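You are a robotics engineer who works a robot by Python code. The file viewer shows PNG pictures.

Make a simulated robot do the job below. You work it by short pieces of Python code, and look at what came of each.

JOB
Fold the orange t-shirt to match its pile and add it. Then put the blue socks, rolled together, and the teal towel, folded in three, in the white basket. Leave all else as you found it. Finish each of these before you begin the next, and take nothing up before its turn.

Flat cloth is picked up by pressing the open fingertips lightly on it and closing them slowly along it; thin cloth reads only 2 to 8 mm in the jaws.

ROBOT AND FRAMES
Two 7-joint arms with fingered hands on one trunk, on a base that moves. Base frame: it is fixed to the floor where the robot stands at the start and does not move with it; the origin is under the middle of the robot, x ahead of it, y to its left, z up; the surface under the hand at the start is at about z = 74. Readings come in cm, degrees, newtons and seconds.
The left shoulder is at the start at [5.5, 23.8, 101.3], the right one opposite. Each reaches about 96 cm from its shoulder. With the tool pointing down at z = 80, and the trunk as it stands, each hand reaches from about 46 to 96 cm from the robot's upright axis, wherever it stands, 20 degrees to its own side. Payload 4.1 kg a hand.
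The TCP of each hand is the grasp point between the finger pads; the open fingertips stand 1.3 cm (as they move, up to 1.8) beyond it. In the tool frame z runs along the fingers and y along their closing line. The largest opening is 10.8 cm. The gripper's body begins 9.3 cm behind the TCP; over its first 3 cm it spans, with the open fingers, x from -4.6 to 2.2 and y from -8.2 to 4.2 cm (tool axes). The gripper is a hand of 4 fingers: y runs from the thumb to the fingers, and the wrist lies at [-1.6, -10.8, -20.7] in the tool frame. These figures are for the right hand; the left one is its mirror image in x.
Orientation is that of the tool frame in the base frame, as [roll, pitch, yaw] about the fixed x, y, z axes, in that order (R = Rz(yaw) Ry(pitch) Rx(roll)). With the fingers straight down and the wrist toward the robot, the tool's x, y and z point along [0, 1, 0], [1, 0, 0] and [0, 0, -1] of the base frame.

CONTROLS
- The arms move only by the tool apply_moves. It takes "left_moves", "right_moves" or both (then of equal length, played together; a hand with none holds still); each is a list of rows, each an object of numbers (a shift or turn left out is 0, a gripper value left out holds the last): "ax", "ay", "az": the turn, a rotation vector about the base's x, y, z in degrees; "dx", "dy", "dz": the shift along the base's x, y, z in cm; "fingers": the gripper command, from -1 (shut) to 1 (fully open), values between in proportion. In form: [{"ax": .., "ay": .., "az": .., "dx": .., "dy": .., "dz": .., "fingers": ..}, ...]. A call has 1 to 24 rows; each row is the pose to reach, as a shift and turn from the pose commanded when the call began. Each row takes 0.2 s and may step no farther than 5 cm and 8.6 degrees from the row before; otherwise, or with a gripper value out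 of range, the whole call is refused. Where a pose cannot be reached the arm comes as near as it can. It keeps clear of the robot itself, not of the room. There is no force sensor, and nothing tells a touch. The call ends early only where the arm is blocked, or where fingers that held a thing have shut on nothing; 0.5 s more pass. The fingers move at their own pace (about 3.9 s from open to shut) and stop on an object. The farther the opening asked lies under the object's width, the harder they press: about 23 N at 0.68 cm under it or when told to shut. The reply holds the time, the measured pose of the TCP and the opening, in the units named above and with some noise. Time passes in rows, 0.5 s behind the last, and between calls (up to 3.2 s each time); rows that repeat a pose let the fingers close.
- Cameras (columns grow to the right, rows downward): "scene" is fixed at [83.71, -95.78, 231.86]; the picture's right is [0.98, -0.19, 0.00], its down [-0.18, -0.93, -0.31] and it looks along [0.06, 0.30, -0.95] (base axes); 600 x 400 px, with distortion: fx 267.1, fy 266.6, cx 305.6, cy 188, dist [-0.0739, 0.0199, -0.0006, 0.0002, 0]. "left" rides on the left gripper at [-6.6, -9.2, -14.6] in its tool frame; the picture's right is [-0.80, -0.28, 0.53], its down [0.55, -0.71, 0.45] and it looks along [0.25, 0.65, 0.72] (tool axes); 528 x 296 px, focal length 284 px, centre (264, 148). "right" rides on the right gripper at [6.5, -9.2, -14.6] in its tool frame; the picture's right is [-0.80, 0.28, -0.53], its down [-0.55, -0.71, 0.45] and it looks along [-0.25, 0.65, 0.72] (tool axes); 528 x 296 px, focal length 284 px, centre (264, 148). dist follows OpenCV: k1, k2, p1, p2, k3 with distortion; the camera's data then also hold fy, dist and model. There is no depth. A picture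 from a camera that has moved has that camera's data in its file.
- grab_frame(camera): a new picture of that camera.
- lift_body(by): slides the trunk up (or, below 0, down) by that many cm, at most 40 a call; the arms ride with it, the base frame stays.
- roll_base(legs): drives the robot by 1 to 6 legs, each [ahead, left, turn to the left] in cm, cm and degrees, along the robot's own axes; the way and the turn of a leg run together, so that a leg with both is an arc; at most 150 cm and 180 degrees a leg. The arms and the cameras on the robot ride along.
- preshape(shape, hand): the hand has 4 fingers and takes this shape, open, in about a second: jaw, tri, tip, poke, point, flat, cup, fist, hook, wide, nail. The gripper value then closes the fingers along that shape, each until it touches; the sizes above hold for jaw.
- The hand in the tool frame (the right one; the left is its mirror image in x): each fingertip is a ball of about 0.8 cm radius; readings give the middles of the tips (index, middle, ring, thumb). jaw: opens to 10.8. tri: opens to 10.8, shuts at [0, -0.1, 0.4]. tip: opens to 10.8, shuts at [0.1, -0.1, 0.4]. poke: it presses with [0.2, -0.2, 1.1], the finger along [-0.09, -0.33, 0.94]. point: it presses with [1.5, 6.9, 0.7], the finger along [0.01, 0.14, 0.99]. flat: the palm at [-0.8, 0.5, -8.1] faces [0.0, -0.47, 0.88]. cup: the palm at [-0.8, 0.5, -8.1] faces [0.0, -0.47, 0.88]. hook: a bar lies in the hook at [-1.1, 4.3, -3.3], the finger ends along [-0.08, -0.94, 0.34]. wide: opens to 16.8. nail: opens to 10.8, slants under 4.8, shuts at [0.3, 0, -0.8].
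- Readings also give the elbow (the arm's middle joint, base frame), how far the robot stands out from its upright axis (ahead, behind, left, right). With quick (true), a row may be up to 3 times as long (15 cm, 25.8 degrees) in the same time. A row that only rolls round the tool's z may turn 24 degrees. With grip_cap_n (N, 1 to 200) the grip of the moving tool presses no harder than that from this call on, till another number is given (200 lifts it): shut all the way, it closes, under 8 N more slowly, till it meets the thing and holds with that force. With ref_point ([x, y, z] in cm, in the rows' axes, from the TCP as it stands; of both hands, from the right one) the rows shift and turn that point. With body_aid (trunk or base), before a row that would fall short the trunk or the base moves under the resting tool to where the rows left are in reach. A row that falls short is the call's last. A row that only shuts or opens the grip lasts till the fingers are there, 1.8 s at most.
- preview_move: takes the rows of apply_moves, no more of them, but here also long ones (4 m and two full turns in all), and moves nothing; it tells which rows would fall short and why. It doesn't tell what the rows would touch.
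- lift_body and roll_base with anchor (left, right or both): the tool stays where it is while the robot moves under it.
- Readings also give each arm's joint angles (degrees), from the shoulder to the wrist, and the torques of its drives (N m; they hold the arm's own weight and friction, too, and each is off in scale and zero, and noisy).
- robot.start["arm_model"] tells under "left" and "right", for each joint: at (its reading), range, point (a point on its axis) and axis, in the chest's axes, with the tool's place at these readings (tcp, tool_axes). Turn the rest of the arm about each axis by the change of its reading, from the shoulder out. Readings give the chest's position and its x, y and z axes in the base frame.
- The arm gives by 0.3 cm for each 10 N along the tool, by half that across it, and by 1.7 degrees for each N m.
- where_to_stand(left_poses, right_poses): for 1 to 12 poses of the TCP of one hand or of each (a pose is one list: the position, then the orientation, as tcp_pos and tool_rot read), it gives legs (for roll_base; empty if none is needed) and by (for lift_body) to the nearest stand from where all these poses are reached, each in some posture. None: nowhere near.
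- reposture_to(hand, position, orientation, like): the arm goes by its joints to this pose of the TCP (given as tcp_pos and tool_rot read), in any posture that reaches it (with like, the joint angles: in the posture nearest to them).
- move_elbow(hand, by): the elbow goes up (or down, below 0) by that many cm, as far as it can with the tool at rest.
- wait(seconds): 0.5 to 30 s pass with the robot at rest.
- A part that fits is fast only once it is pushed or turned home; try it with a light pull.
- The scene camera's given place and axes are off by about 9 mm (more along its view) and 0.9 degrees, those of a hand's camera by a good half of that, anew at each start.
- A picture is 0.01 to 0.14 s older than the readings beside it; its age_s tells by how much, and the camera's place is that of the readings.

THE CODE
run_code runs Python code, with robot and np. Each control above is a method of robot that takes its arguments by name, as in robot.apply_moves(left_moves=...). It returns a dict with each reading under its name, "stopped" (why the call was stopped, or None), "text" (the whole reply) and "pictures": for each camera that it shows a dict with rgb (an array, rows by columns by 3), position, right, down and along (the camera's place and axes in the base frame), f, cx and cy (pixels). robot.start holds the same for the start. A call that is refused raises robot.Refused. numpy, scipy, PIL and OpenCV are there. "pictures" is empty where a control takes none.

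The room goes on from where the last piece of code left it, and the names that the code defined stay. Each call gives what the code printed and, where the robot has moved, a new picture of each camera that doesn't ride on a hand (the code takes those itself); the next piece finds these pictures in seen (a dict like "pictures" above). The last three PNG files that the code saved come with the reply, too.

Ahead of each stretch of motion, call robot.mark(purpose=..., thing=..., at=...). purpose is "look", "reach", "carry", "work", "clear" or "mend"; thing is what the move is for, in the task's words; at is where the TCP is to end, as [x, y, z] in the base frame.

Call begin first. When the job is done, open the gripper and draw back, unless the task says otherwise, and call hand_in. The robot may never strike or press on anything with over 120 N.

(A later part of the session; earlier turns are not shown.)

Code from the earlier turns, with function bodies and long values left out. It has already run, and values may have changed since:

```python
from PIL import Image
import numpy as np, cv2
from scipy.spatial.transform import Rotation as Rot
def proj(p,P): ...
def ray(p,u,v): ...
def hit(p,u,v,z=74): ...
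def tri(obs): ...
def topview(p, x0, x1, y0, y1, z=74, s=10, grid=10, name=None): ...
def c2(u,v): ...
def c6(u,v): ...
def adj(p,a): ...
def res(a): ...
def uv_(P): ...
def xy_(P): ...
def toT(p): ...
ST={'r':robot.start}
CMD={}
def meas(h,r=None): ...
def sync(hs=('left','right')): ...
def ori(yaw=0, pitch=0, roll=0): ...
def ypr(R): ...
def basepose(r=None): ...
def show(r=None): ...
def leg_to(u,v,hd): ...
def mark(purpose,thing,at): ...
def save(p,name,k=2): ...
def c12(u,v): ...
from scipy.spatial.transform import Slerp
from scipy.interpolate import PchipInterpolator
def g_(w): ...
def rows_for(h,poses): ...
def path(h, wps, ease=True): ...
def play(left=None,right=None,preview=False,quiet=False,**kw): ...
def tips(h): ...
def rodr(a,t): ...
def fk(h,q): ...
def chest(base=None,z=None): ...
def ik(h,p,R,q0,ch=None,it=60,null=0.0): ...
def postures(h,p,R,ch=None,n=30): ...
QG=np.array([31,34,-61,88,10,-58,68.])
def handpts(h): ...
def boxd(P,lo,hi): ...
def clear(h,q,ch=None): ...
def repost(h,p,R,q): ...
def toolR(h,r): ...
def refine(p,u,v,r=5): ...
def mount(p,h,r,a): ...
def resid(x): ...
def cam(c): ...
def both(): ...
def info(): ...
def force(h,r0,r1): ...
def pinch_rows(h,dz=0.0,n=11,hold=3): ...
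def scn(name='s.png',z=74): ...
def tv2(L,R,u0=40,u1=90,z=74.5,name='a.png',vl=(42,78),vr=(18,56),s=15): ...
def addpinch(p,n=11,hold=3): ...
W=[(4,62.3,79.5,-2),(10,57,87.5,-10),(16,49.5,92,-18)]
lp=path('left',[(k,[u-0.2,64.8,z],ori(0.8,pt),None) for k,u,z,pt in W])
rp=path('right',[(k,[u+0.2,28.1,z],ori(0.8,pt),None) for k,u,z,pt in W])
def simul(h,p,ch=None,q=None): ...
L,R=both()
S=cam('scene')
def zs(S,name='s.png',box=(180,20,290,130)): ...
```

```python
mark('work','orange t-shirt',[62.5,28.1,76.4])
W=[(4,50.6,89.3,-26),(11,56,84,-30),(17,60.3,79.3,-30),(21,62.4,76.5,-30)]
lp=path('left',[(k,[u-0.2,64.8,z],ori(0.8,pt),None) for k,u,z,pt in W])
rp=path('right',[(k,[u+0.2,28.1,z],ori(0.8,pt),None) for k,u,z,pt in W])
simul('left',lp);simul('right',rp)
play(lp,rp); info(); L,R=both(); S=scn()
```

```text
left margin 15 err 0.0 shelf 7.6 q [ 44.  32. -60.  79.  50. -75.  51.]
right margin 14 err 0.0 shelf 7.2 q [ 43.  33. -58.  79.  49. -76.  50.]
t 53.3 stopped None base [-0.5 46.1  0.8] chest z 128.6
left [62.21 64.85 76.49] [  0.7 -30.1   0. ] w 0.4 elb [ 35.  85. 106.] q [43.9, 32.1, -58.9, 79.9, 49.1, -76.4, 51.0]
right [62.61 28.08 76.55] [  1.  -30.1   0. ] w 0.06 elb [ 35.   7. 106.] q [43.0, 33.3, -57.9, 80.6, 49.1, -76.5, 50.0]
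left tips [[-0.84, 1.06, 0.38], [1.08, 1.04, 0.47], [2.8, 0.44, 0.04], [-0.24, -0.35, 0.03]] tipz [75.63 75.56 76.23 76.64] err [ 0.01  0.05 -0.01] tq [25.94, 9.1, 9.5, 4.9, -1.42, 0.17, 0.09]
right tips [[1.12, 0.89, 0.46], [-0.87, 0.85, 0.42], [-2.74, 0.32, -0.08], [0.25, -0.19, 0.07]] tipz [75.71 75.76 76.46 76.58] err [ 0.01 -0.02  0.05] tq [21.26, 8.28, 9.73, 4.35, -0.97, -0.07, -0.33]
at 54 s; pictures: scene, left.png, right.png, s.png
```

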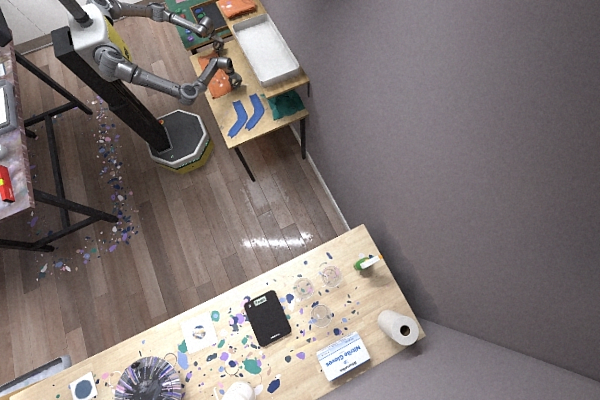

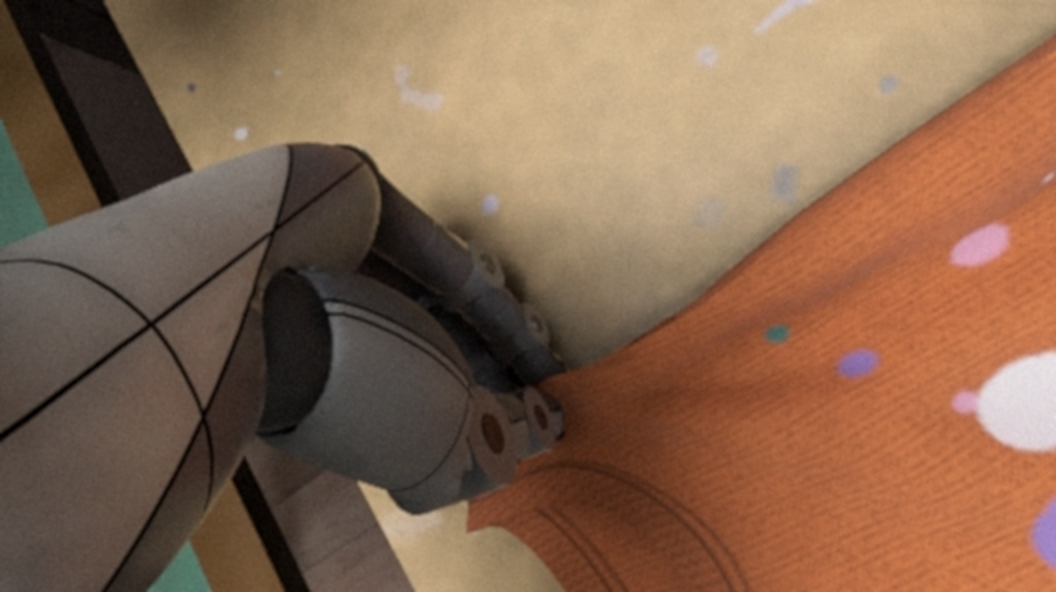

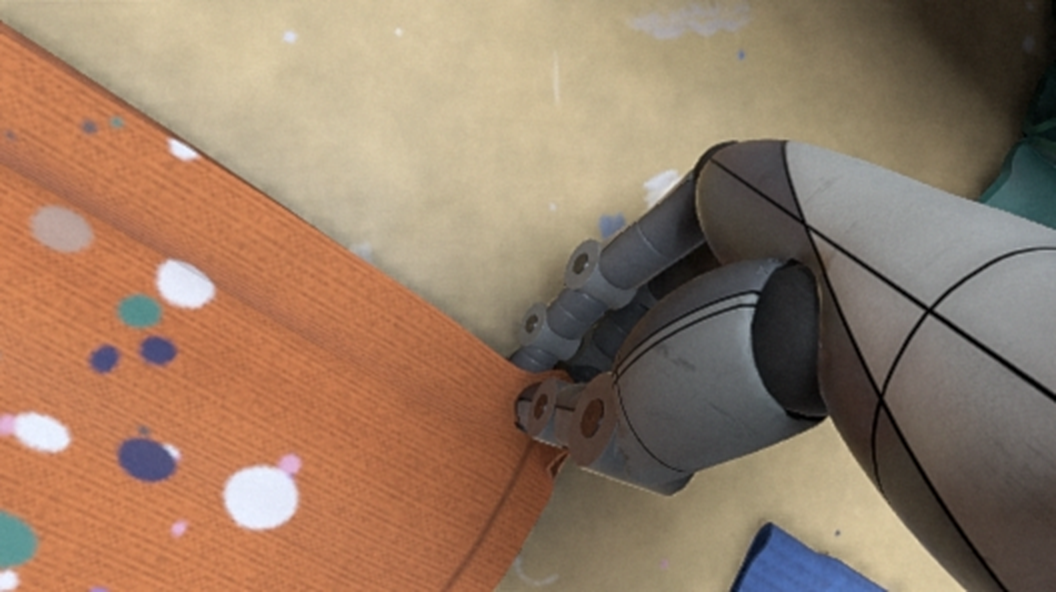

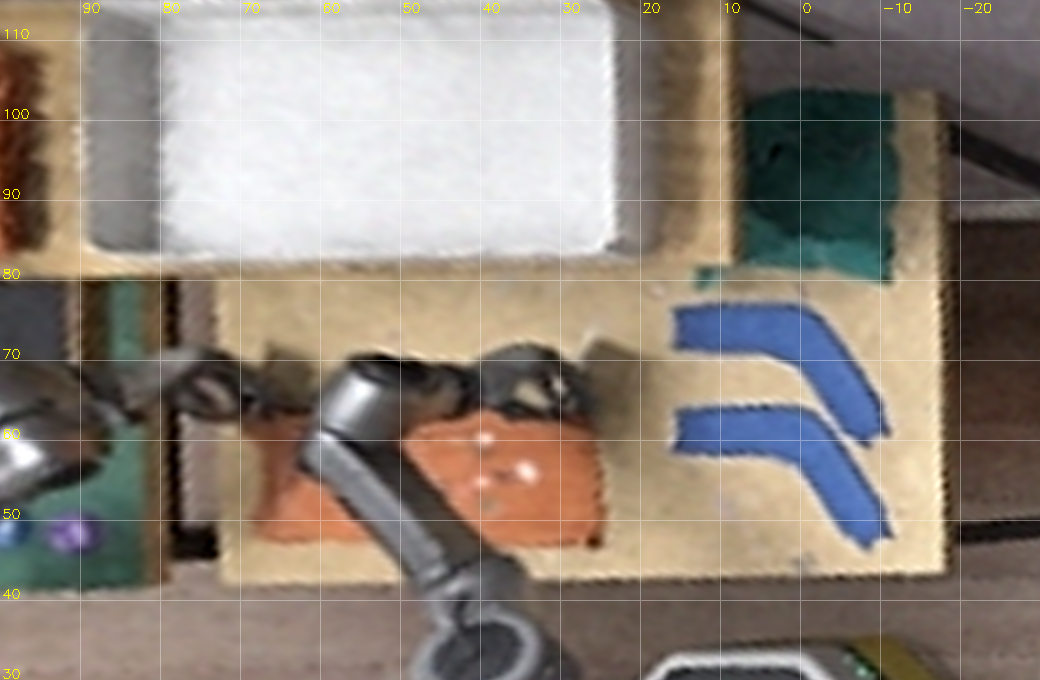

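```python
mark('clear','orange t-shirt',[54,29,86])
W=[(5,62.9,77.2,-30,2.6),(9,64.2,80.5,-24,4.6),(17,54,86,-12,4.6)]
lp=path('left',[(k,[u-0.2,64.8,z],ori(0.8,pt),w) for k,u,z,pt,w in W])
rp=path('right',[(k,[u+0.2,28.1,z],ori(0.8,pt),w) for k,u,z,pt,w in W])
simul('left',lp);simul('right',rp)
play(lp,rp); L,R=both(); tv2(L,R,38,75,75,s=15)
```

```text
left margin 25 err 0.0 shelf 6.7 q [ 33.  45. -57. 119.  28. -84.  70.]
right margin 25 err 0.0 shelf 6.3 q [ 32.  46. -56. 119.  28. -84.  69.]
t 58.0 stopped None base [-0.5 46.1  0.8] chest z 128.61
left [53.84 64.83 85.99] [  0.9 -11.8  -0.1] w 4.37 elb [ 27.  94. 107.] q [33.0, 45.8, -58.0, 119.4, 27.6, -83.6, 70.7]
right [54.24 28.07 85.98] [  0.6 -11.8  -0.2] w 4.54 elb [ 28.  -1. 107.] q [31.8, 46.8, -56.8, 119.8, 27.7, -83.4, 69.6]
at 58 s; pictures: scene, left.png, right.png, a.png
```

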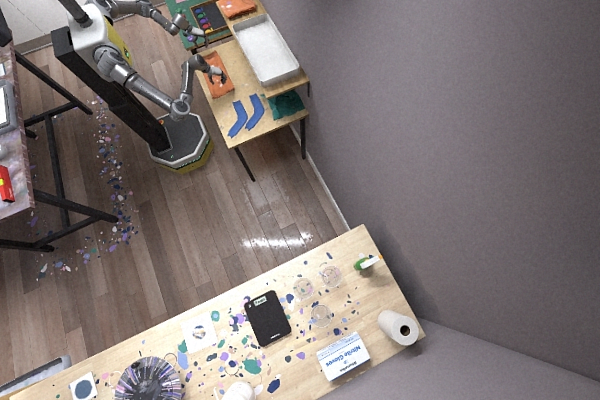

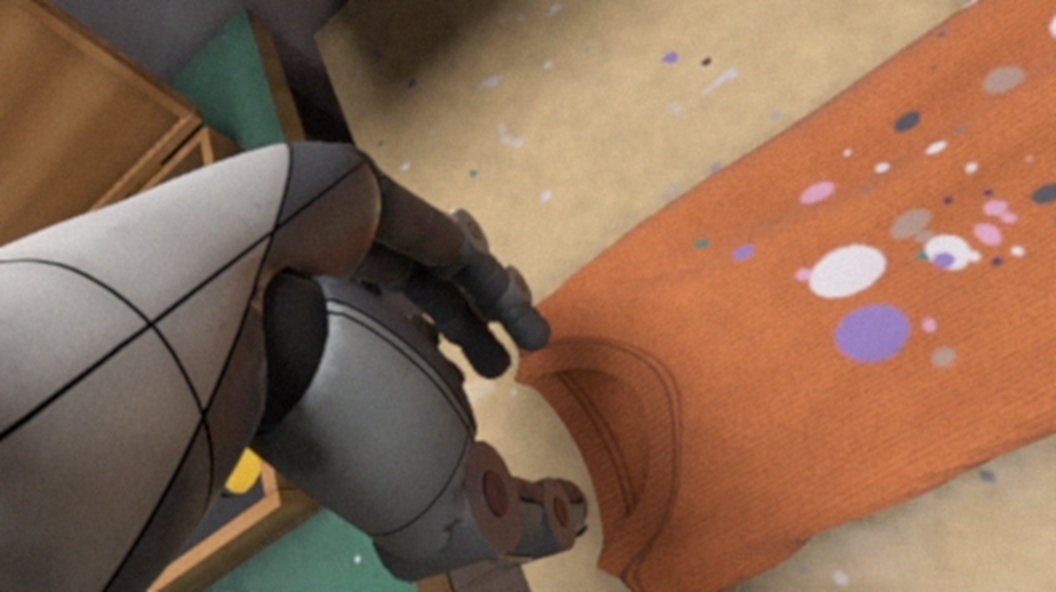

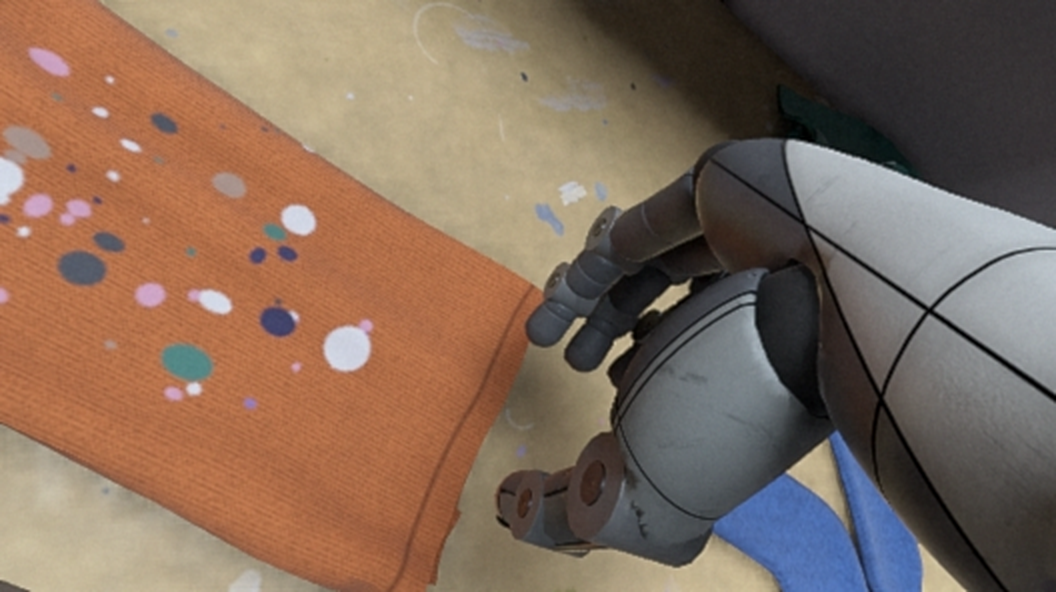

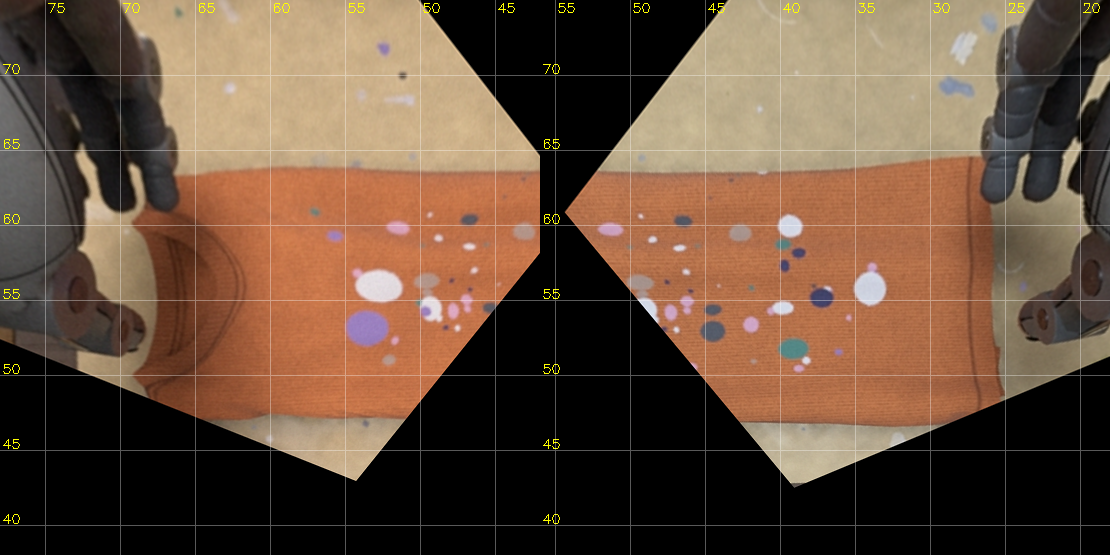

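```python
def pairpose(c,yaw,pitch=0,half=5.7,toe=14,roll=10):
    Rp=Rot.from_euler('z',yaw,degrees=True)*Rot.from_euler('y',-pitch,degrees=True); out={}
    for h,s in(('left',1),('right',-1)):
        out[h]=(np.array(c,float)+Rp.apply([0,s*half,0]),Rp*ori(-s*toe,0,-s*roll))
    return out
pp=pairpose([55.3,46.9,75.4],90)
for h in pp:
    P,R_=pp[h]; s=1 if h=='right' else -1
    print(h,P,ypr(R_),'cam',(P+R_.apply([6.5*s,-9.2,-14.6])).round(1),'wrist',(P+R_.apply([-1.6*s,-10.8,-20.7])).round(1), (P+R_.apply(tips(h))).round(2).tolist())
keys=[([55.3,46.9,75.4],90,0),([55.3,46.9,99],90,0),([60,52,112],45,10),([66,58,128],0,20),([72,60,137],0,25),([96,60,135],0,30),([87,60,124],0,30),([76.5,60,113.7],0,30)]
for base,z in [((-0.5,46.1,0.8),128.6),((8,56,0),128.6),((10,60,0),128.6),((10,60,0),140)]:
    ch=chest(base,z); print(base,z)
    for h in ['left','right']:
        q=np.array(ST['r'][h+'_joint angles']); o=[]
        for c,y,pt in keys:
            P,R_=pairpose(c,y,pt)[h]; q,e,mg,J=ik(h,P,R_,q,ch,it=80,null=0.3); o.append((round(mg),round(e,1)))
            if base[0]<0 and y==90: print('     ',q.round(0),J[3].round(0))
        print('  ',h,o)
lp=path('left',[(24,*pp['left'],5)]);rp=path('right',[(24,*pp['right'],5)])
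play(lp,rp,preview=True);
```

```text
left [49.6 46.9 75.4] [ 76.  -0. -10.] cam [51.1 37.  90.9] wrist [42.  37.7 95.5] [[51.34, 49.69, 75.1], [49.48, 50.01, 74.9], [47.71, 50.62, 74.94], [48.63, 43.92, 75.06]]
right [61.  46.9 75.4] [104.  -0.  10.] cam [59.5 37.  90.9] wrist [68.6 37.7 95.5] [[59.26, 49.7, 75.17], [61.09, 50.13, 74.79], [62.85, 50.58, 74.91], [62.05, 43.88, 75.08]]
(-0.5, 46.1, 0.8) 128.6
      [  11.  -17.  -39.   73.  -43. -102.  119.] [15. 57. 94.]
      [  20.  -23.  -29.   95.  -63. -115.   86.] [19. 53. 97.]
   left [(6, np.float64(0.0)), (0, np.float64(6.8)), (1, np.float64(0.0)), (20, np.float64(0.0)), (34, np.float64(0.0)), (37, np.float64(0.0)), (61, np.float64(0.0)), (38, np.float64(0.0))]
      [ 54.  13. -56.  49.  92. -71. -69.] [ 41.  22. 108.]
      [ 67.  31. -58.  82. 105. -76. -43.] [ 45.  13. 120.]
   right [(36, np.float64(0.0)), (39, np.float64(0.0)), (36, np.float64(0.0)), (29, np.float64(0.0)), (45, np.float64(0.0)), (7, np.float64(3.4)), (40, np.float64(0.0)), (20, np.float64(0.0))]
(8, 56, 0) 128.6
   left [(0, np.float64(0.9)), (0, np.float64(12.9)), (0, np.float64(4.2)), (6, np.float64(0.0)), (18, np.float64(0.0)), (65, np.float64(0.0)), (41, np.float64(0.0)), (22, np.float64(0.0))]
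   right [(49, np.float64(0.0)), (37, np.float64(0.0)), (17, np.float64(0.0)), (7, np.float64(0.0)), (22, np.float64(0.0)), (58, np.float64(0.0)), (45, np.float64(0.0)), (26, np.float64(0.0))]
(10, 60, 0) 128.6
   left [(0, np.float64(3.6)), (0, np.float64(15.8)), (0, np.float64(6.1)), (4, np.float64(0.0)), (16, np.float64(0.0)), (62, np.float64(0.0)), (38, np.float64(0.0)), (20, np.float64(0.0))]
   right [(49, np.float64(0.0)), (32, np.float64(0.0)), (13, np.float64(0.0)), (2, np.float64(0.0)), (16, np.float64(0.0)), (62, np.float64(0.0)), (38, np.float64(0.0)), (20, np.float64(0.0))]
(10, 60, 0) 140
   left [(0, np.float64(3.4)), (0, np.float64(8.6)), (1, np.float64(0.0)), (4, np.float64(0.0)), (11, np.float64(0.0)), (59, np.float64(0.0)), (41, np.float64(0.0)), (29, np.float64(0.0))]
   right [(49, np.float64(0.0)), (40, np.float64(0.0)), (17, np.float64(0.0)), (1, np.float64(0.0)), (11, np.float64(0.0)), (59, np.float64(0.0)), (41, np.float64(0.0)), (28, np.float64(0.0))]
every row is in reach
left fingertips at the last pose, as now bent (base frame): [[37.2, 61.0, 75.1], [35.4, 60.9, 74.8], [33.5, 60.9, 74.9], [36.1, 54.7, 75.1]]
right fingertips at the last pose, as now bent (base frame): [[45.0, 63.0, 75.2], [46.6, 63.8, 74.8], [48.2, 64.7, 74.9], [49.0, 58.1, 75.1]]
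at 58 s; pictures: scene
```

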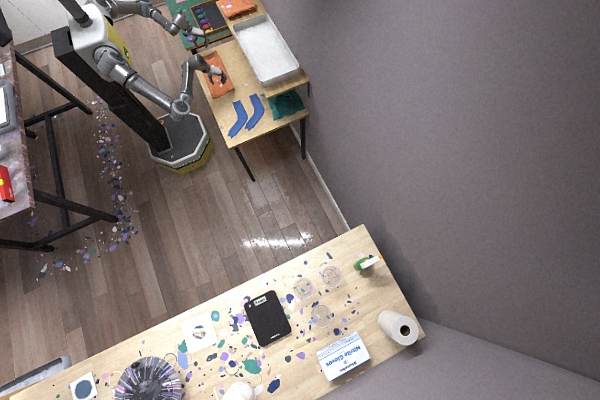

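```python
def keypath(keys,**kw):
    # keys: (row, centre, yaw, pitch); returns per-hand lists by interpolating the pair's pose
    ks=np.array([k[0] for k in keys],float); V=np.array([list(k[1])+[k[2],k[3]] for k in keys],float); n=int(ks[-1]); t=np.arange(1,n+1)/n
    a=min(0.3,2.0/n); v=1/(1-a); t=n*np.where(t<a,v*t*t/(2*a),np.where(t>1-a,1-v*(1-t)**2/(2*a),v*(t-a/2)))
    Vi=PchipInterpolator(ks,V)(t); PP=[pairpose(x[:3],x[3],x[4],**kw) for x in Vi]
    return [[(p[h][0],p[h][1],-1.0) for p in PP] for h in('left','right')]
for base in [(-0.5,46.1,0.8),(-3,46,0),(-3,36,0),(-2,32,15),(0,28,25),(2,22,30),(4,20,40)]:
    ch=chest(base,128.6); o=[]
    for h in ['left','right']:
        q=np.array(ST['r'][h+'_joint angles']); oo=[]
        for c,y,pt in [([55,46.9,82],45,0),([55.3,46.9,75.4],90,0),([55.3,46.9,88],90,0),([55.3,46.9,99],90,0)]:
            P,R_=pairpose(c,y,pt)[h]; q,e,mg,J=ik(h,P,R_,q,ch,it=80,null=0.3); oo.append((round(mg),float(round(e,1))))
        o.append((oo[1:],q.round(0).tolist()))
    print(base,o)
for q,mg,P in postures('left',*pairpose([55.3,46.9,99],90)['left']): print(q.round(0),round(mg),P[3].round(0))
```

```text
(-0.5, 46.1, 0.8) [([(6, 0.0), (0, 0.2), (0, 6.8)], [20.0, -23.0, -29.0, 95.0, -63.0, -115.0, 86.0]), ([(36, 0.0), (42, 0.0), (39, 0.0)], [67.0, 31.0, -58.0, 82.0, 105.0, -76.0, -43.0])]
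(-3, 46, 0) [([(7, 0.0), (0, 0.0), (0, 6.0)], [24.0, -23.0, -25.0, 92.0, -60.0, -115.0, 88.0]), ([(22, 0.2), (39, 0.0), (36, 0.0)], [70.0, 27.0, -57.0, 73.0, 105.0, -79.0, -48.0])]
(-3, 36, 0) [([(12, 0.0), (5, 0.0), (0, 1.3)], [21.0, -23.0, -18.0, 104.0, -61.0, -115.0, 75.0]), ([(16, 2.4), (0, 10.6), (0, 97.5)], [170.0, -23.0, 3.0, 2.0, 109.0, -115.0, -172.0])]
(-2, 32, 15) [([(13, 0.0), (6, 0.0), (0, 1.3)], [23.0, -23.0, -29.0, 98.0, -53.0, -115.0, 77.0]), ([(37, 0.0), (46, 0.0), (44, 0.0)], [65.0, 33.0, -55.0, 82.0, 99.0, -71.0, -33.0])]
(0, 28, 25) [([(13, 0.0), (7, 0.0), (0, 0.7)], [23.0, -23.0, -36.0, 97.0, -47.0, -115.0, 76.0]), ([(50, 0.0), (51, 0.0), (48, 0.0)], [59.0, 44.0, -53.0, 94.0, 96.0, -67.0, -23.0])]
(2, 22, 30) [([(17, 0.0), (10, 0.0), (1, 0.0)], [23.0, -21.0, -35.0, 101.0, -45.0, -114.0, 71.0]), ([(51, 0.0), (54, 0.0), (48, 0.0)], [59.0, 44.0, -54.0, 96.0, 92.0, -64.0, -16.0])]
(4, 20, 40) [([(16, 0.0), (10, 0.0), (1, 0.0)], [25.0, -21.0, -43.0, 99.0, -38.0, -114.0, 73.0]), ([(61, 0.0), (45, 0.0), (37, 0.0)], [51.0, 56.0, -51.0, 107.0, 89.0, -60.0, -8.0])]
[ 109.   15. -111.   96.  -89.   85.   -5.] 30 [ 45.  62. 141.]
[ 110.   17. -111.  119.   90.  -85. -163.] 9 [ 45.  63. 142.]
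at 58 s; pictures: none, as the robot has not moved
```

```python
def prev_keys(keys,**kw):
    PP=[pairpose(c,y,p,**kw) for c,y,p in keys]
    r=robot.preview_move(**{h+'_moves':rows_for(h,[(p[h][0],p[h][1],None) for p in PP]) for h in('left','right')}); print('\n'.join(l for l in r['text'].split('\n') if 'fingertips' not in l))
K=[([55.3,46.9,82],85,0),([55.3,46.9,75.4],90,0),([55.3,46.9,82],90,-5),([55.5,47.5,88],88,-12),([56,48.5,94],80,-15),([57,50,99],65,-12),([59,52,108],40,0),([62,55,120],15,10),([66,58,137],0,20)]
prev_keys(K)
for h in ['left','right']:
    q=np.array(ST['r'][h+'_joint angles']); oo=[]
    for c,y,pt in K:
        P,R_=pairpose(c,y,pt)[h]; q,e,mg,J=ik(h,P,R_,q,it=80,null=0.3); oo.append((round(mg),float(round(e,1)),float(round(clear(h,q)[0],1))))
    print(oo)
```

```text
left hand would fall short: row 1, 2, 3, 4, 5, 6, 7, 8, 9 (row 1: the arm would meet the robot's body; short by 0.9 cm and 4.0 degrees; another posture of the arm reaches the last pose; with body_aid the robot looks for a place from which the rows are in reach)
[(5, 0.0, 24.7), (6, 0.0, 26.4), (4, 0.0, 23.6), (3, 0.0, 23.0), (0, 0.1, 22.1), (0, 0.4, 18.5), (0, 0.5, 12.2), (10, 0.0, 9.2), (25, 0.0, 22.1)]
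[(45, 0.0, 2.5), (36, 0.0, 5.5), (42, 0.0, 1.5), (41, 0.0, 2.0), (41, 0.0, 3.8), (46, 0.0, 6.0), (37, 0.0, 4.9), (26, 0.0, 5.4), (34, 0.0, 22.1)]
at 58 s; pictures: scene
```

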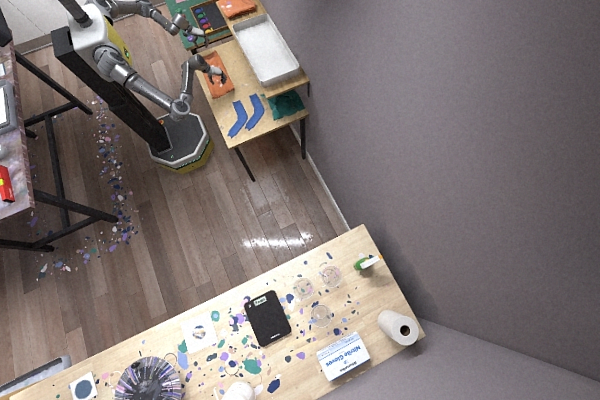

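```python
def pairpose(c,yaw,pitch=0,half=5.7,toe=(20,8),roll=(12,5)):
    Rp=Rot.from_euler('z',yaw,degrees=True)*Rot.from_euler('y',-pitch,degrees=True); out={}
    for i,(h,s) in enumerate((('left',1),('right',-1))):
        out[h]=(np.array(c,float)+Rp.apply([0,s*half,0]),Rp*ori(-s*toe[i],0,-s*roll[i]))
    return out
import itertools
K=[([55.3,46.9,75.4],90,0),([54,46.9,88],90,0),([52,46.9,99],85,0)]
resu=[]
for u,v,hd,z in itertools.product([-6,2,10,16],[8,18,28],[15,30,45],[128.6,141]):
    ch=chest((u,v,hd),z); sc=99; qs=[]
    for h in ['left','right']:
        q=QG.copy()
        for c,y,pt in K:
            P,R_=pairpose(c,y,pt)[h]; q,e,mg,J=ik(h,P,R_,q,ch,it=35,null=0.4); sc=min(sc,mg-30*e)
            if sc<5: break
        qs.append(q.round(0).tolist())
        if sc<5: break
    resu.append((round(sc),(u,v,hd,z),qs))
for r_ in sorted(resu,key=lambda a:-a[0])[:14]: print(r_)
pp=pairpose([55.3,46.9,75.4],90)
for h in pp:
    P,R_=pp[h]; s=1 if h=='right' else -1
    print(h,P,ypr(R_),'cam',(P+R_.apply([6.5*s,-9.2,-14.6])).round(1),'wrist',(P+R_.apply([-1.6*s,-10.8,-20.7])).round(1), (P+R_.apply(tips(h))).round(2).tolist())
```

```text
(23, (16, 8, 45, 141), [[5.0, 6.0, -42.0, 119.0, -21.0, -92.0, 63.0], [42.0, 38.0, -65.0, 110.0, 39.0, -55.0, 32.0]])
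(22, (10, 8, 45, 141), [[15.0, 6.0, -46.0, 110.0, -17.0, -93.0, 71.0], [48.0, 43.0, -69.0, 105.0, 48.0, -47.0, 28.0]])
(19, (-6, 8, 45, 128.6), [[64.0, 17.0, -71.0, 98.0, 27.0, -95.0, 110.0], [56.0, 49.0, -52.0, 91.0, 78.0, -57.0, -0.0]])
(19, (10, 18, 30, 141), [[-3.0, -4.0, -41.0, 118.0, -37.0, -94.0, 67.0], [53.0, 39.0, -76.0, 108.0, 52.0, -45.0, 22.0]])
(19, (16, 18, 45, 141), [[-4.0, -3.0, -52.0, 118.0, -35.0, -92.0, 64.0], [34.0, 50.0, -66.0, 125.0, 35.0, -54.0, 35.0]])
(18, (10, 18, 45, 141), [[7.0, -5.0, -53.0, 110.0, -30.0, -95.0, 71.0], [37.0, 54.0, -64.0, 119.0, 44.0, -48.0, 28.0]])
(18, (16, 18, 30, 141), [[-12.0, -2.0, -42.0, 126.0, -40.0, -92.0, 64.0], [43.0, 33.0, -69.0, 114.0, 43.0, -57.0, 24.0]])
(17, (16, 8, 30, 141), [[-6.0, 5.0, -29.0, 127.0, -25.0, -91.0, 60.0], [52.0, 21.0, -70.0, 98.0, 46.0, -55.0, 23.0]])
(17, (16, 28, 15, 141), [[-24.0, -6.0, -48.0, 127.0, -55.0, -93.0, 75.0], [45.0, 31.0, -72.0, 117.0, 49.0, -57.0, 13.0]])
(15, (16, 28, 30, 141), [[-18.0, -8.0, -55.0, 120.0, -52.0, -92.0, 71.0], [36.0, 47.0, -68.0, 127.0, 41.0, -54.0, 23.0]])
(14, (10, 28, 15, 141), [[-14.0, -9.0, -43.0, 121.0, -51.0, -96.0, 75.0], [88.0, 31.0, -126.0, 100.0, 6.0, -3.0, 87.0]])
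(13, (-6, 18, 45, 128.6), [[69.0, 10.0, -77.0, 100.0, 30.0, -101.0, 122.0], [49.0, 64.0, -52.0, 106.0, 82.0, -53.0, 1.0]])
(13, (2, 18, 45, 141), [[24.0, -3.0, -58.0, 97.0, -18.0, -96.0, 85.0], [67.0, 62.0, -102.0, 108.0, 47.0, -18.0, 41.0]])
(13, (10, 28, 30, 141), [[-7.0, -10.0, -53.0, 113.0, -47.0, -96.0, 74.0], [41.0, 50.0, -67.0, 120.0, 51.0, -49.0, 16.0]])
left [49.6 46.9 75.4] [ 70.  -0. -12.] cam [49.6 37.1 91. ] wrist [40.4 38.8 95.3] [[51.64, 49.49, 75.14], [49.83, 50.0, 74.87], [48.13, 50.79, 74.84], [48.33, 44.03, 75.05]]
right [61.  46.9 75.4] [98. -0.  5.] cam [57.1 37.1 90.5] wrist [65.9 36.7 95.9] [[59.58, 49.87, 75.09], [61.48, 50.11, 74.87], [63.26, 50.37, 75.14], [61.76, 43.79, 75.11]]
at 58 s; pictures: none, as the robot has not moved
```

```python
mark('reach','orange t-shirt',[61,46.9,80])
ST['r']=robot.roll_base(legs=[leg_to(-4,9,44)]); show(); sync()
K=[([55.3,46.9,82],85,0),([55.3,46.9,75.4],90,0),([55,46.9,82],90,0),([53.5,46.9,88],90,0),([52,47,94],88,0),([50,47.5,100],80,0),([46,50,115],60,10),([42,53,137],45,20)]
prev_keys(K)
for h in ['left','right']:
    q=np.array(ST['r'][h+'_joint angles']); oo=[]
    for c,y,pt in K:
        P,R_=pairpose(c,y,pt)[h]; q,e,mg,J=ik(h,P,R_,q,it=80,null=0.3); oo.append((round(mg),float(round(e,1)),float(round(clear(h,q)[0],1))))
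    print(oo)
L,R=both(); S=scn()
```

```text
t 60.9 stopped None base [-4.4  9.  42.2] chest z 128.62
left [23.74 58.64 86.03] [ 42.5 -11.8  -0.1] w 4.37 elb [-16.  63. 107.] q [33.0, 45.8, -57.9, 119.4, 27.8, -83.6, 70.6]
right [48.46 31.35 86.02] [ 42.3 -11.9  -0.1] w 4.54 elb [ 49.  -8. 107.] q [31.8, 46.9, -56.7, 119.9, 27.9, -83.4, 69.6]
every row is in reach
[(28, 0.0, 26.2), (23, 0.0, 27.7), (26, 0.0, 25.7), (22, 0.0, 26.4), (16, 0.0, 26.6), (25, 0.0, 25.9), (20, 0.0, 28.2), (22, 0.0, 38.3)]
[(58, 0.0, 5.2), (46, 0.0, 7.2), (53, 0.0, 4.6), (58, 0.0, 6.1), (57, 0.0, 9.0), (45, 0.0, 14.2), (25, 0.0, 18.4), (23, 0.0, 31.5)]
at 61 s; pictures: scene, left.png, right.png, s.png
```

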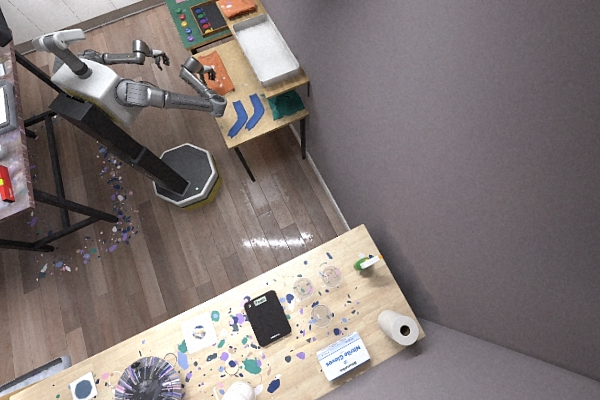

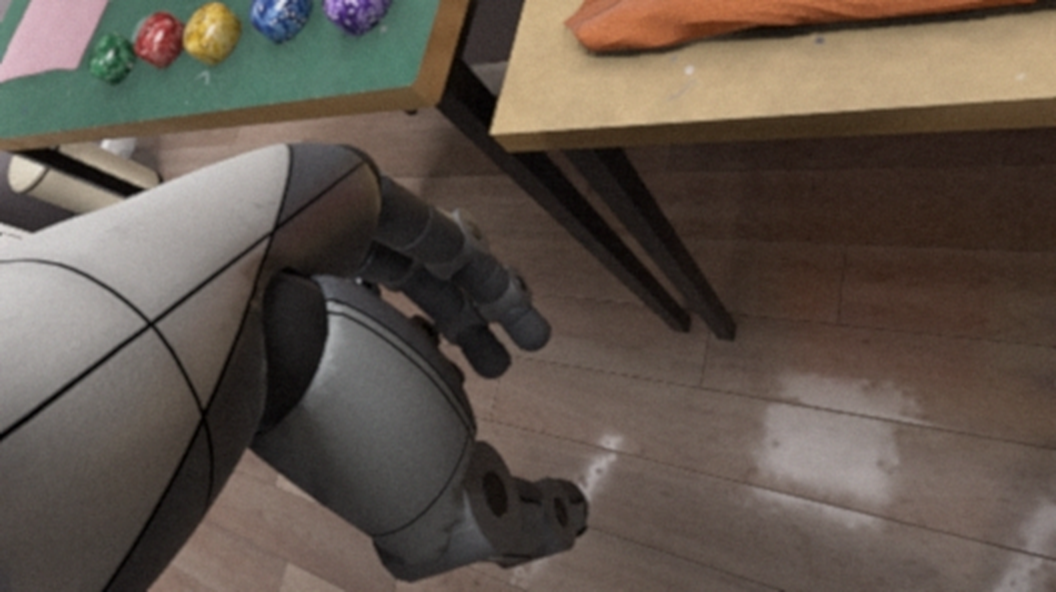

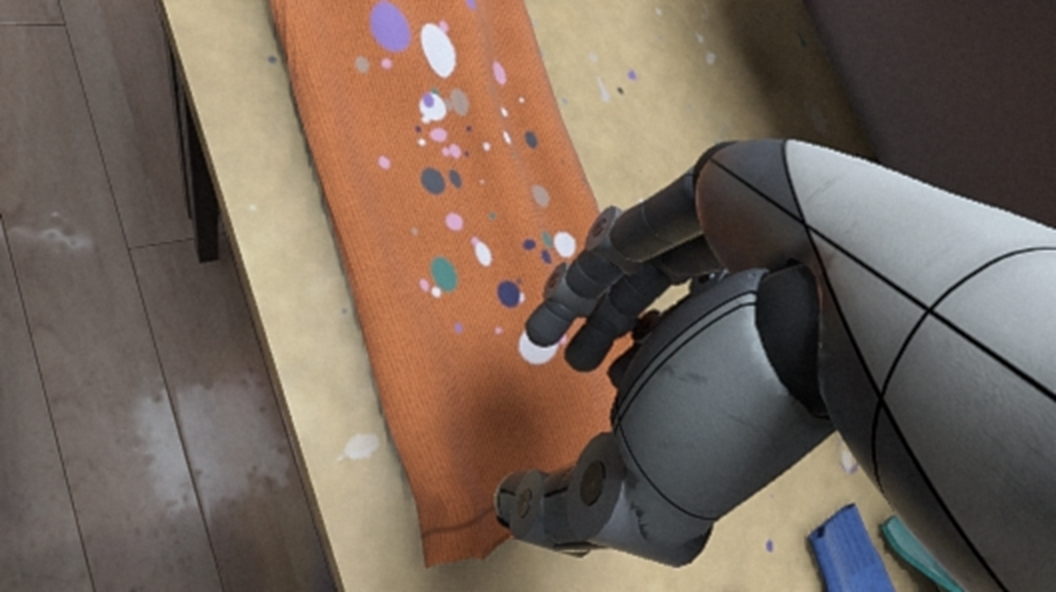

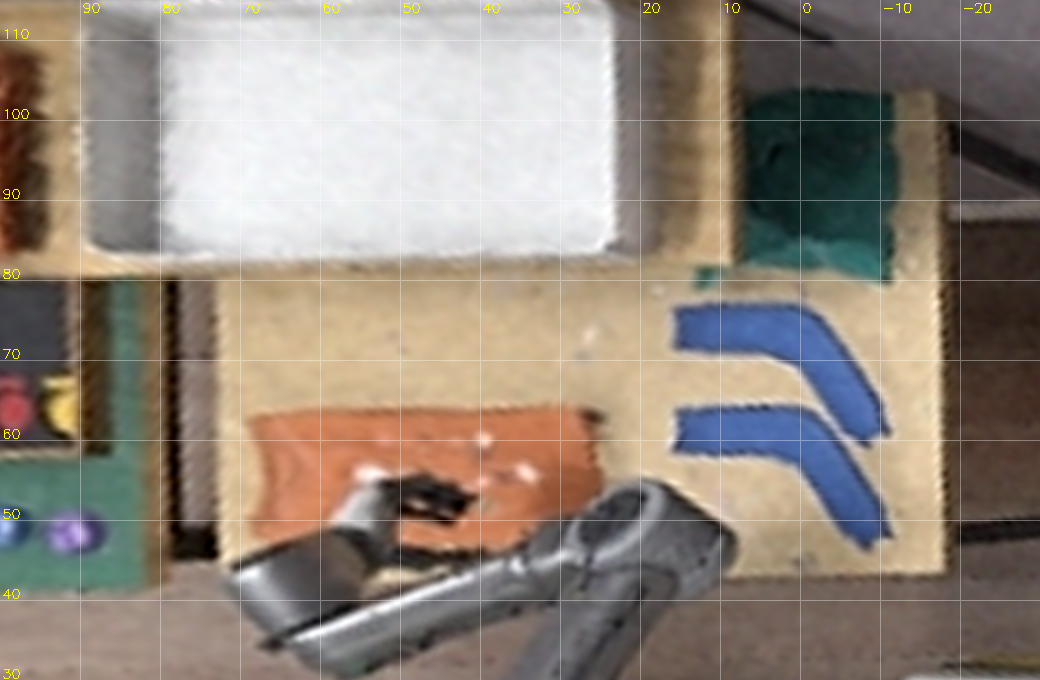

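```python
mark('reach','orange t-shirt',[61,46.9,75.4])
pp=pairpose([55.3,46.9,78.5],90)
lp=path('left',[(9,[44,49,83],Slerp([0,1],Rot.concatenate([CMD['left'][1],pp['left'][1]]))(0.8),5.2),(14,*pp['left'],5.2)])
rp=path('right',[(9,[59.5,44,82.5],Slerp([0,1],Rot.concatenate([CMD['right'][1],pp['right'][1]]))(0.75),5.2),(14,*pp['right'],5.2)])
simul('left',lp);simul('right',rp)
play(lp,rp); L,R=both()
a=topview(L,40,72,38,76,75,15,grid=5); b=topview(R,40,72,38,76,75,15,grid=5); Image.fromarray(np.hstack([a,b])).save('a.png')
```

```text
left margin 26 err 0.0 shelf 26.4 q [ 43.   3. -66.  69.   2. -78. 106.]
right margin 26 err 0.0 shelf 5.4 q [ 53.  31. -60.  58.  89. -45. -33.]
t 64.8 stopped None base [-4.4  9.  42.2] chest z 128.58
left [49.69 46.89 78.44] [ 69.7  -0.  -12. ] w 5.09 elb [  7.  46. 101.] q [42.8, 3.2, -66.1, 69.4, 1.2, -78.3, 106.0]
right [61.05 47.   78.56] [97.9 -0.   5.1] w 5.19 elb [ 50.   8. 111.] q [52.2, 31.8, -58.1, 59.6, 86.7, -45.7, -32.0]
at 65 s; pictures: scene, left.png, right.png, a.png
```

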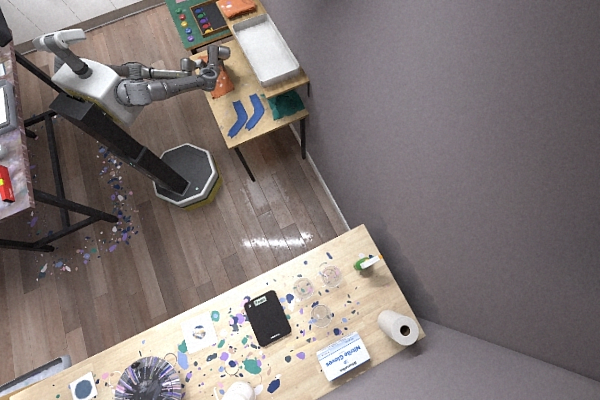

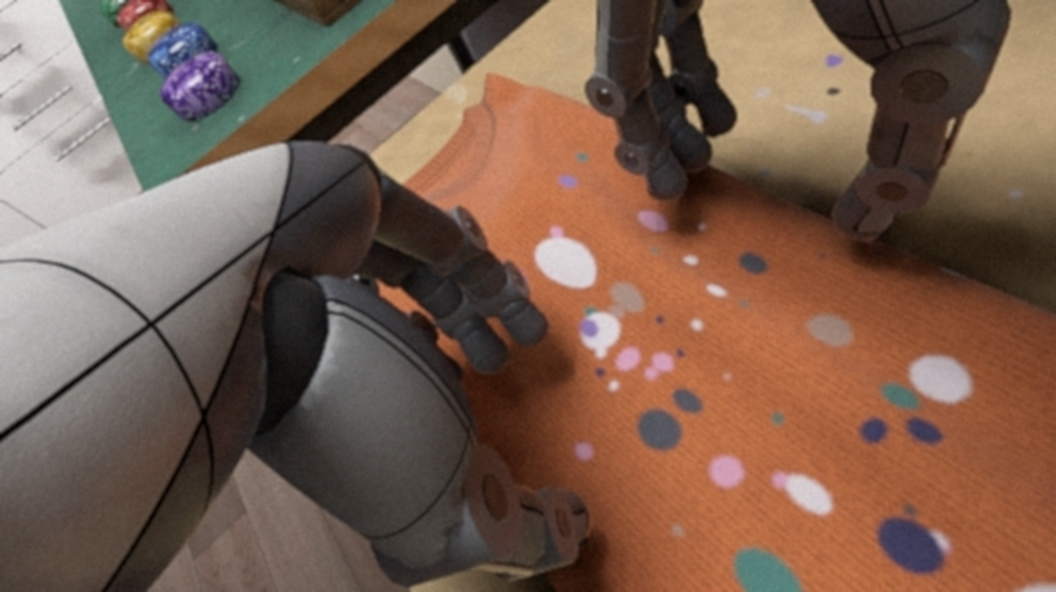

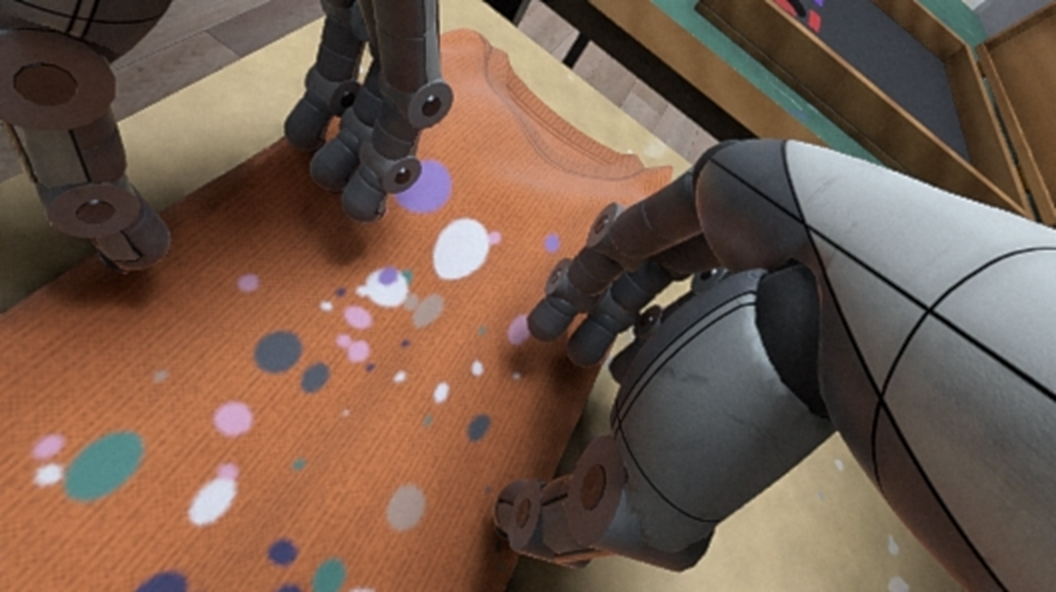

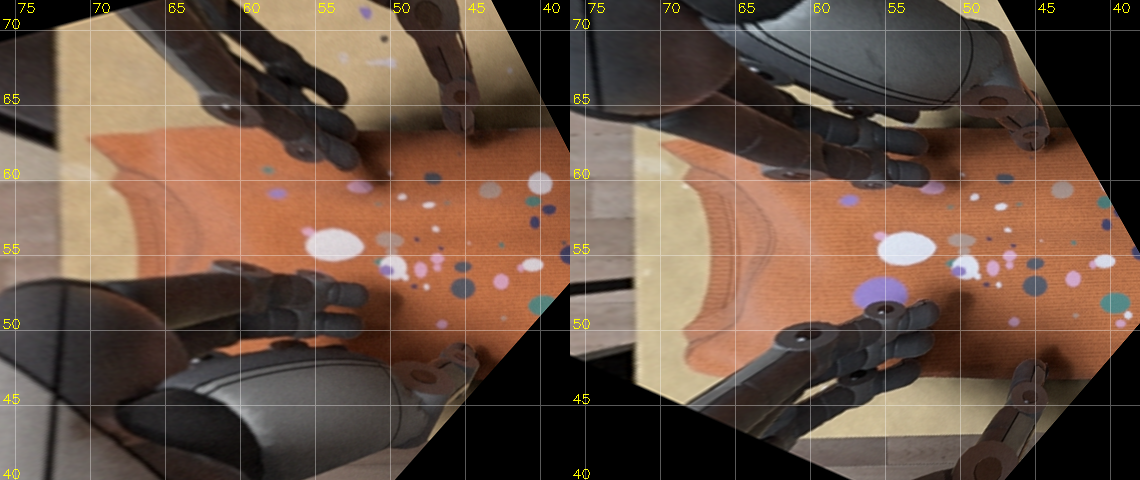

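```python
pp=pairpose([55.25,47.2,75.35],90,2,half=5.55)
lp=path('left',[(5,*pp['left'],5.2)]); rp=path('right',[(5,*pp['right'],5.2)])
play(addpinch(lp,13,4),addpinch(rp,13,4)); info(); L,R=both()
```

```text
t 71.8 stopped None base [-4.4  9.  42.2] chest z 128.59
left [49.8  47.23 75.61] [ 69.8   2.  -11.4] w 0.8 elb [  8.  45. 100.] q [42.3, 1.3, -68.1, 62.7, -1.6, -74.0, 108.0]
right [60.76 47.31 75.55] [98.   2.1  4.8] w 1.25 elb [ 48.   9. 109.] q [50.7, 28.1, -55.9, 52.9, 89.2, -43.6, -39.8]
left tips [[-0.75, 1.13, 0.46], [0.9, 1.16, 0.36], [2.65, 0.8, -0.14], [-0.21, -0.63, 0.12]] tipz [75.35 75.12 75.25 75.51] err [0.1  0.03 0.26] tq [18.47, -3.84, 4.9, 4.98, -0.21, 0.24, 0.03]
right tips [[0.77, 1.31, 0.28], [-0.94, 1.51, 0.34], [-2.69, 1.0, 0.07], [0.15, -0.62, 0.06]] tipz [75.38 75.19 75.29 75.48] err [-0.04  0.11  0.2 ] tq [22.5, 7.97, 7.33, 2.57, -0.28, -0.05, -0.32]
at 72 s; pictures: scene, left.png, right.png
```

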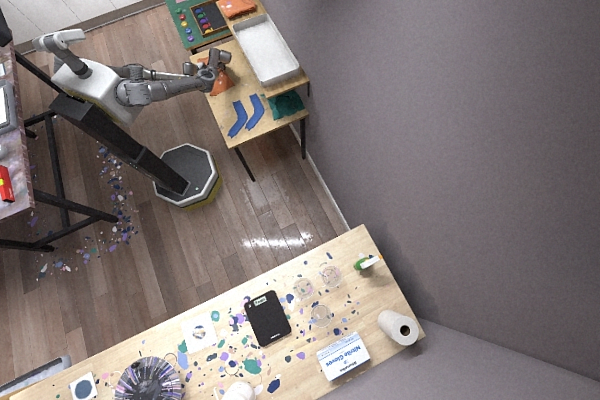

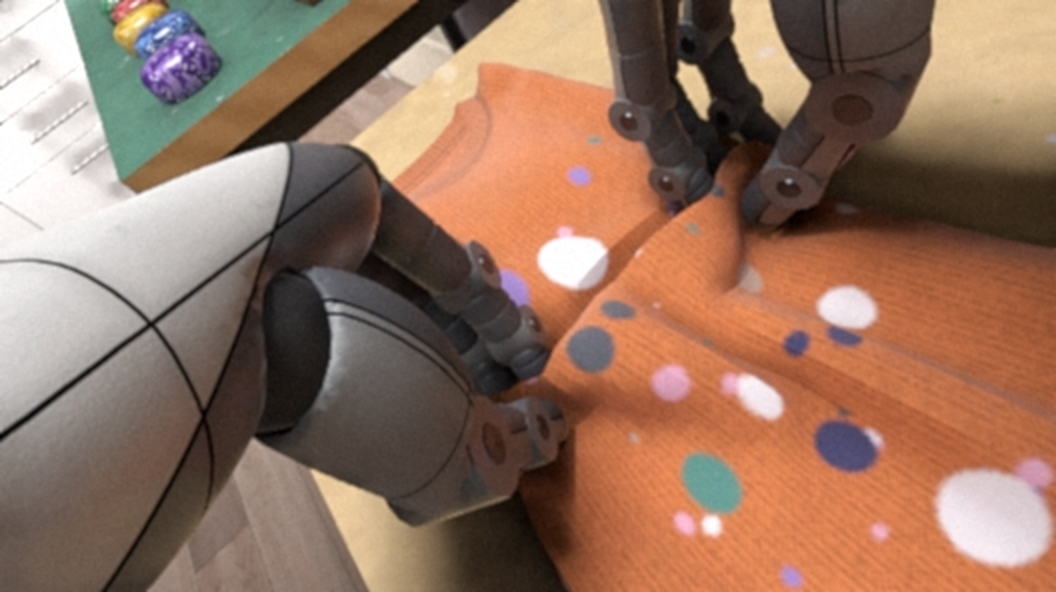

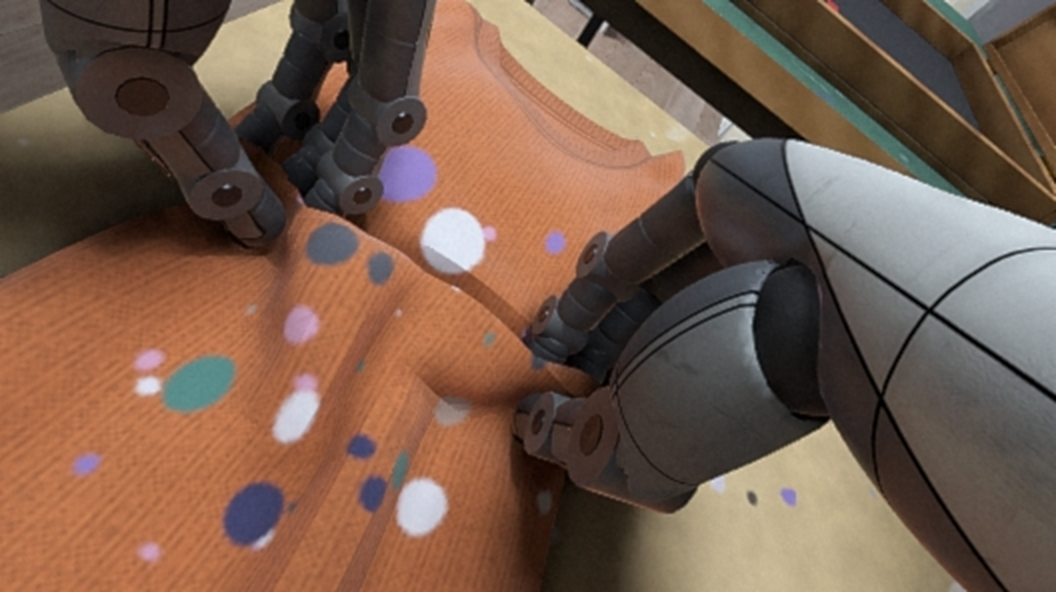

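```python
def keypath(keys):
    # keys: (row, centre, yaw, pitch, half)
    ks=np.array([k[0] for k in keys],float); V=np.array([list(k[1])+list(k[2:]) for k in keys],float); n=int(ks[-1]); t=np.arange(1,n+1)/n
    a=min(0.3,2.0/n); v=1/(1-a); t=n*np.where(t<a,v*t*t/(2*a),np.where(t>1-a,1-v*(1-t)**2/(2*a),v*(t-a/2)))
    Vi=PchipInterpolator(ks,V)(t); PP=[pairpose(x[:3],x[3],x[4],half=x[5]) for x in Vi]
    return [[(p[h][0],p[h][1],-1.0) for p in PP] for h in('left','right')]
mark('work','orange t-shirt',[56,47,100])
lp,rp=keypath([(0,[55.25,47.2,75.35],90,2,5.55),(6,[55.1,47.2,81],90,0,5.7),(13,[53.5,47.2,90],90,0,5.9),(20,[51,47.5,100],82,0,5.9)])
simul('left',lp);simul('right',rp)
play(lp,rp); L,R=both(); S=cam('scene'); zs(S,box=(160,10,270,120))
```

```text
left margin 11 err 0.0 shelf 25.3 q [  49.   13.  -53.  104.   12. -104.   90.]
right margin 49 err 0.0 shelf 4.5 q [ 59.  48. -56.  95.  74. -56.   9.]
t 77.1 stopped None base [-4.4  9.  42.2] chest z 128.61
left [45.24 48.28 99.97] [ 61.9  -0.3 -11.9] w 0.3 elb [  7.  55. 107.] q [51.4, 15.6, -56.1, 105.2, 15.6, -103.4, 94.7]
right [ 56.83  46.72 100.03] [90.1  0.1  5.1] w 0.87 elb [ 55.   2. 120.] q [60.1, 49.3, -58.2, 96.7, 74.6, -54.6, 10.0]
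at 77 s; pictures: scene, left.png, right.png, s.png
```

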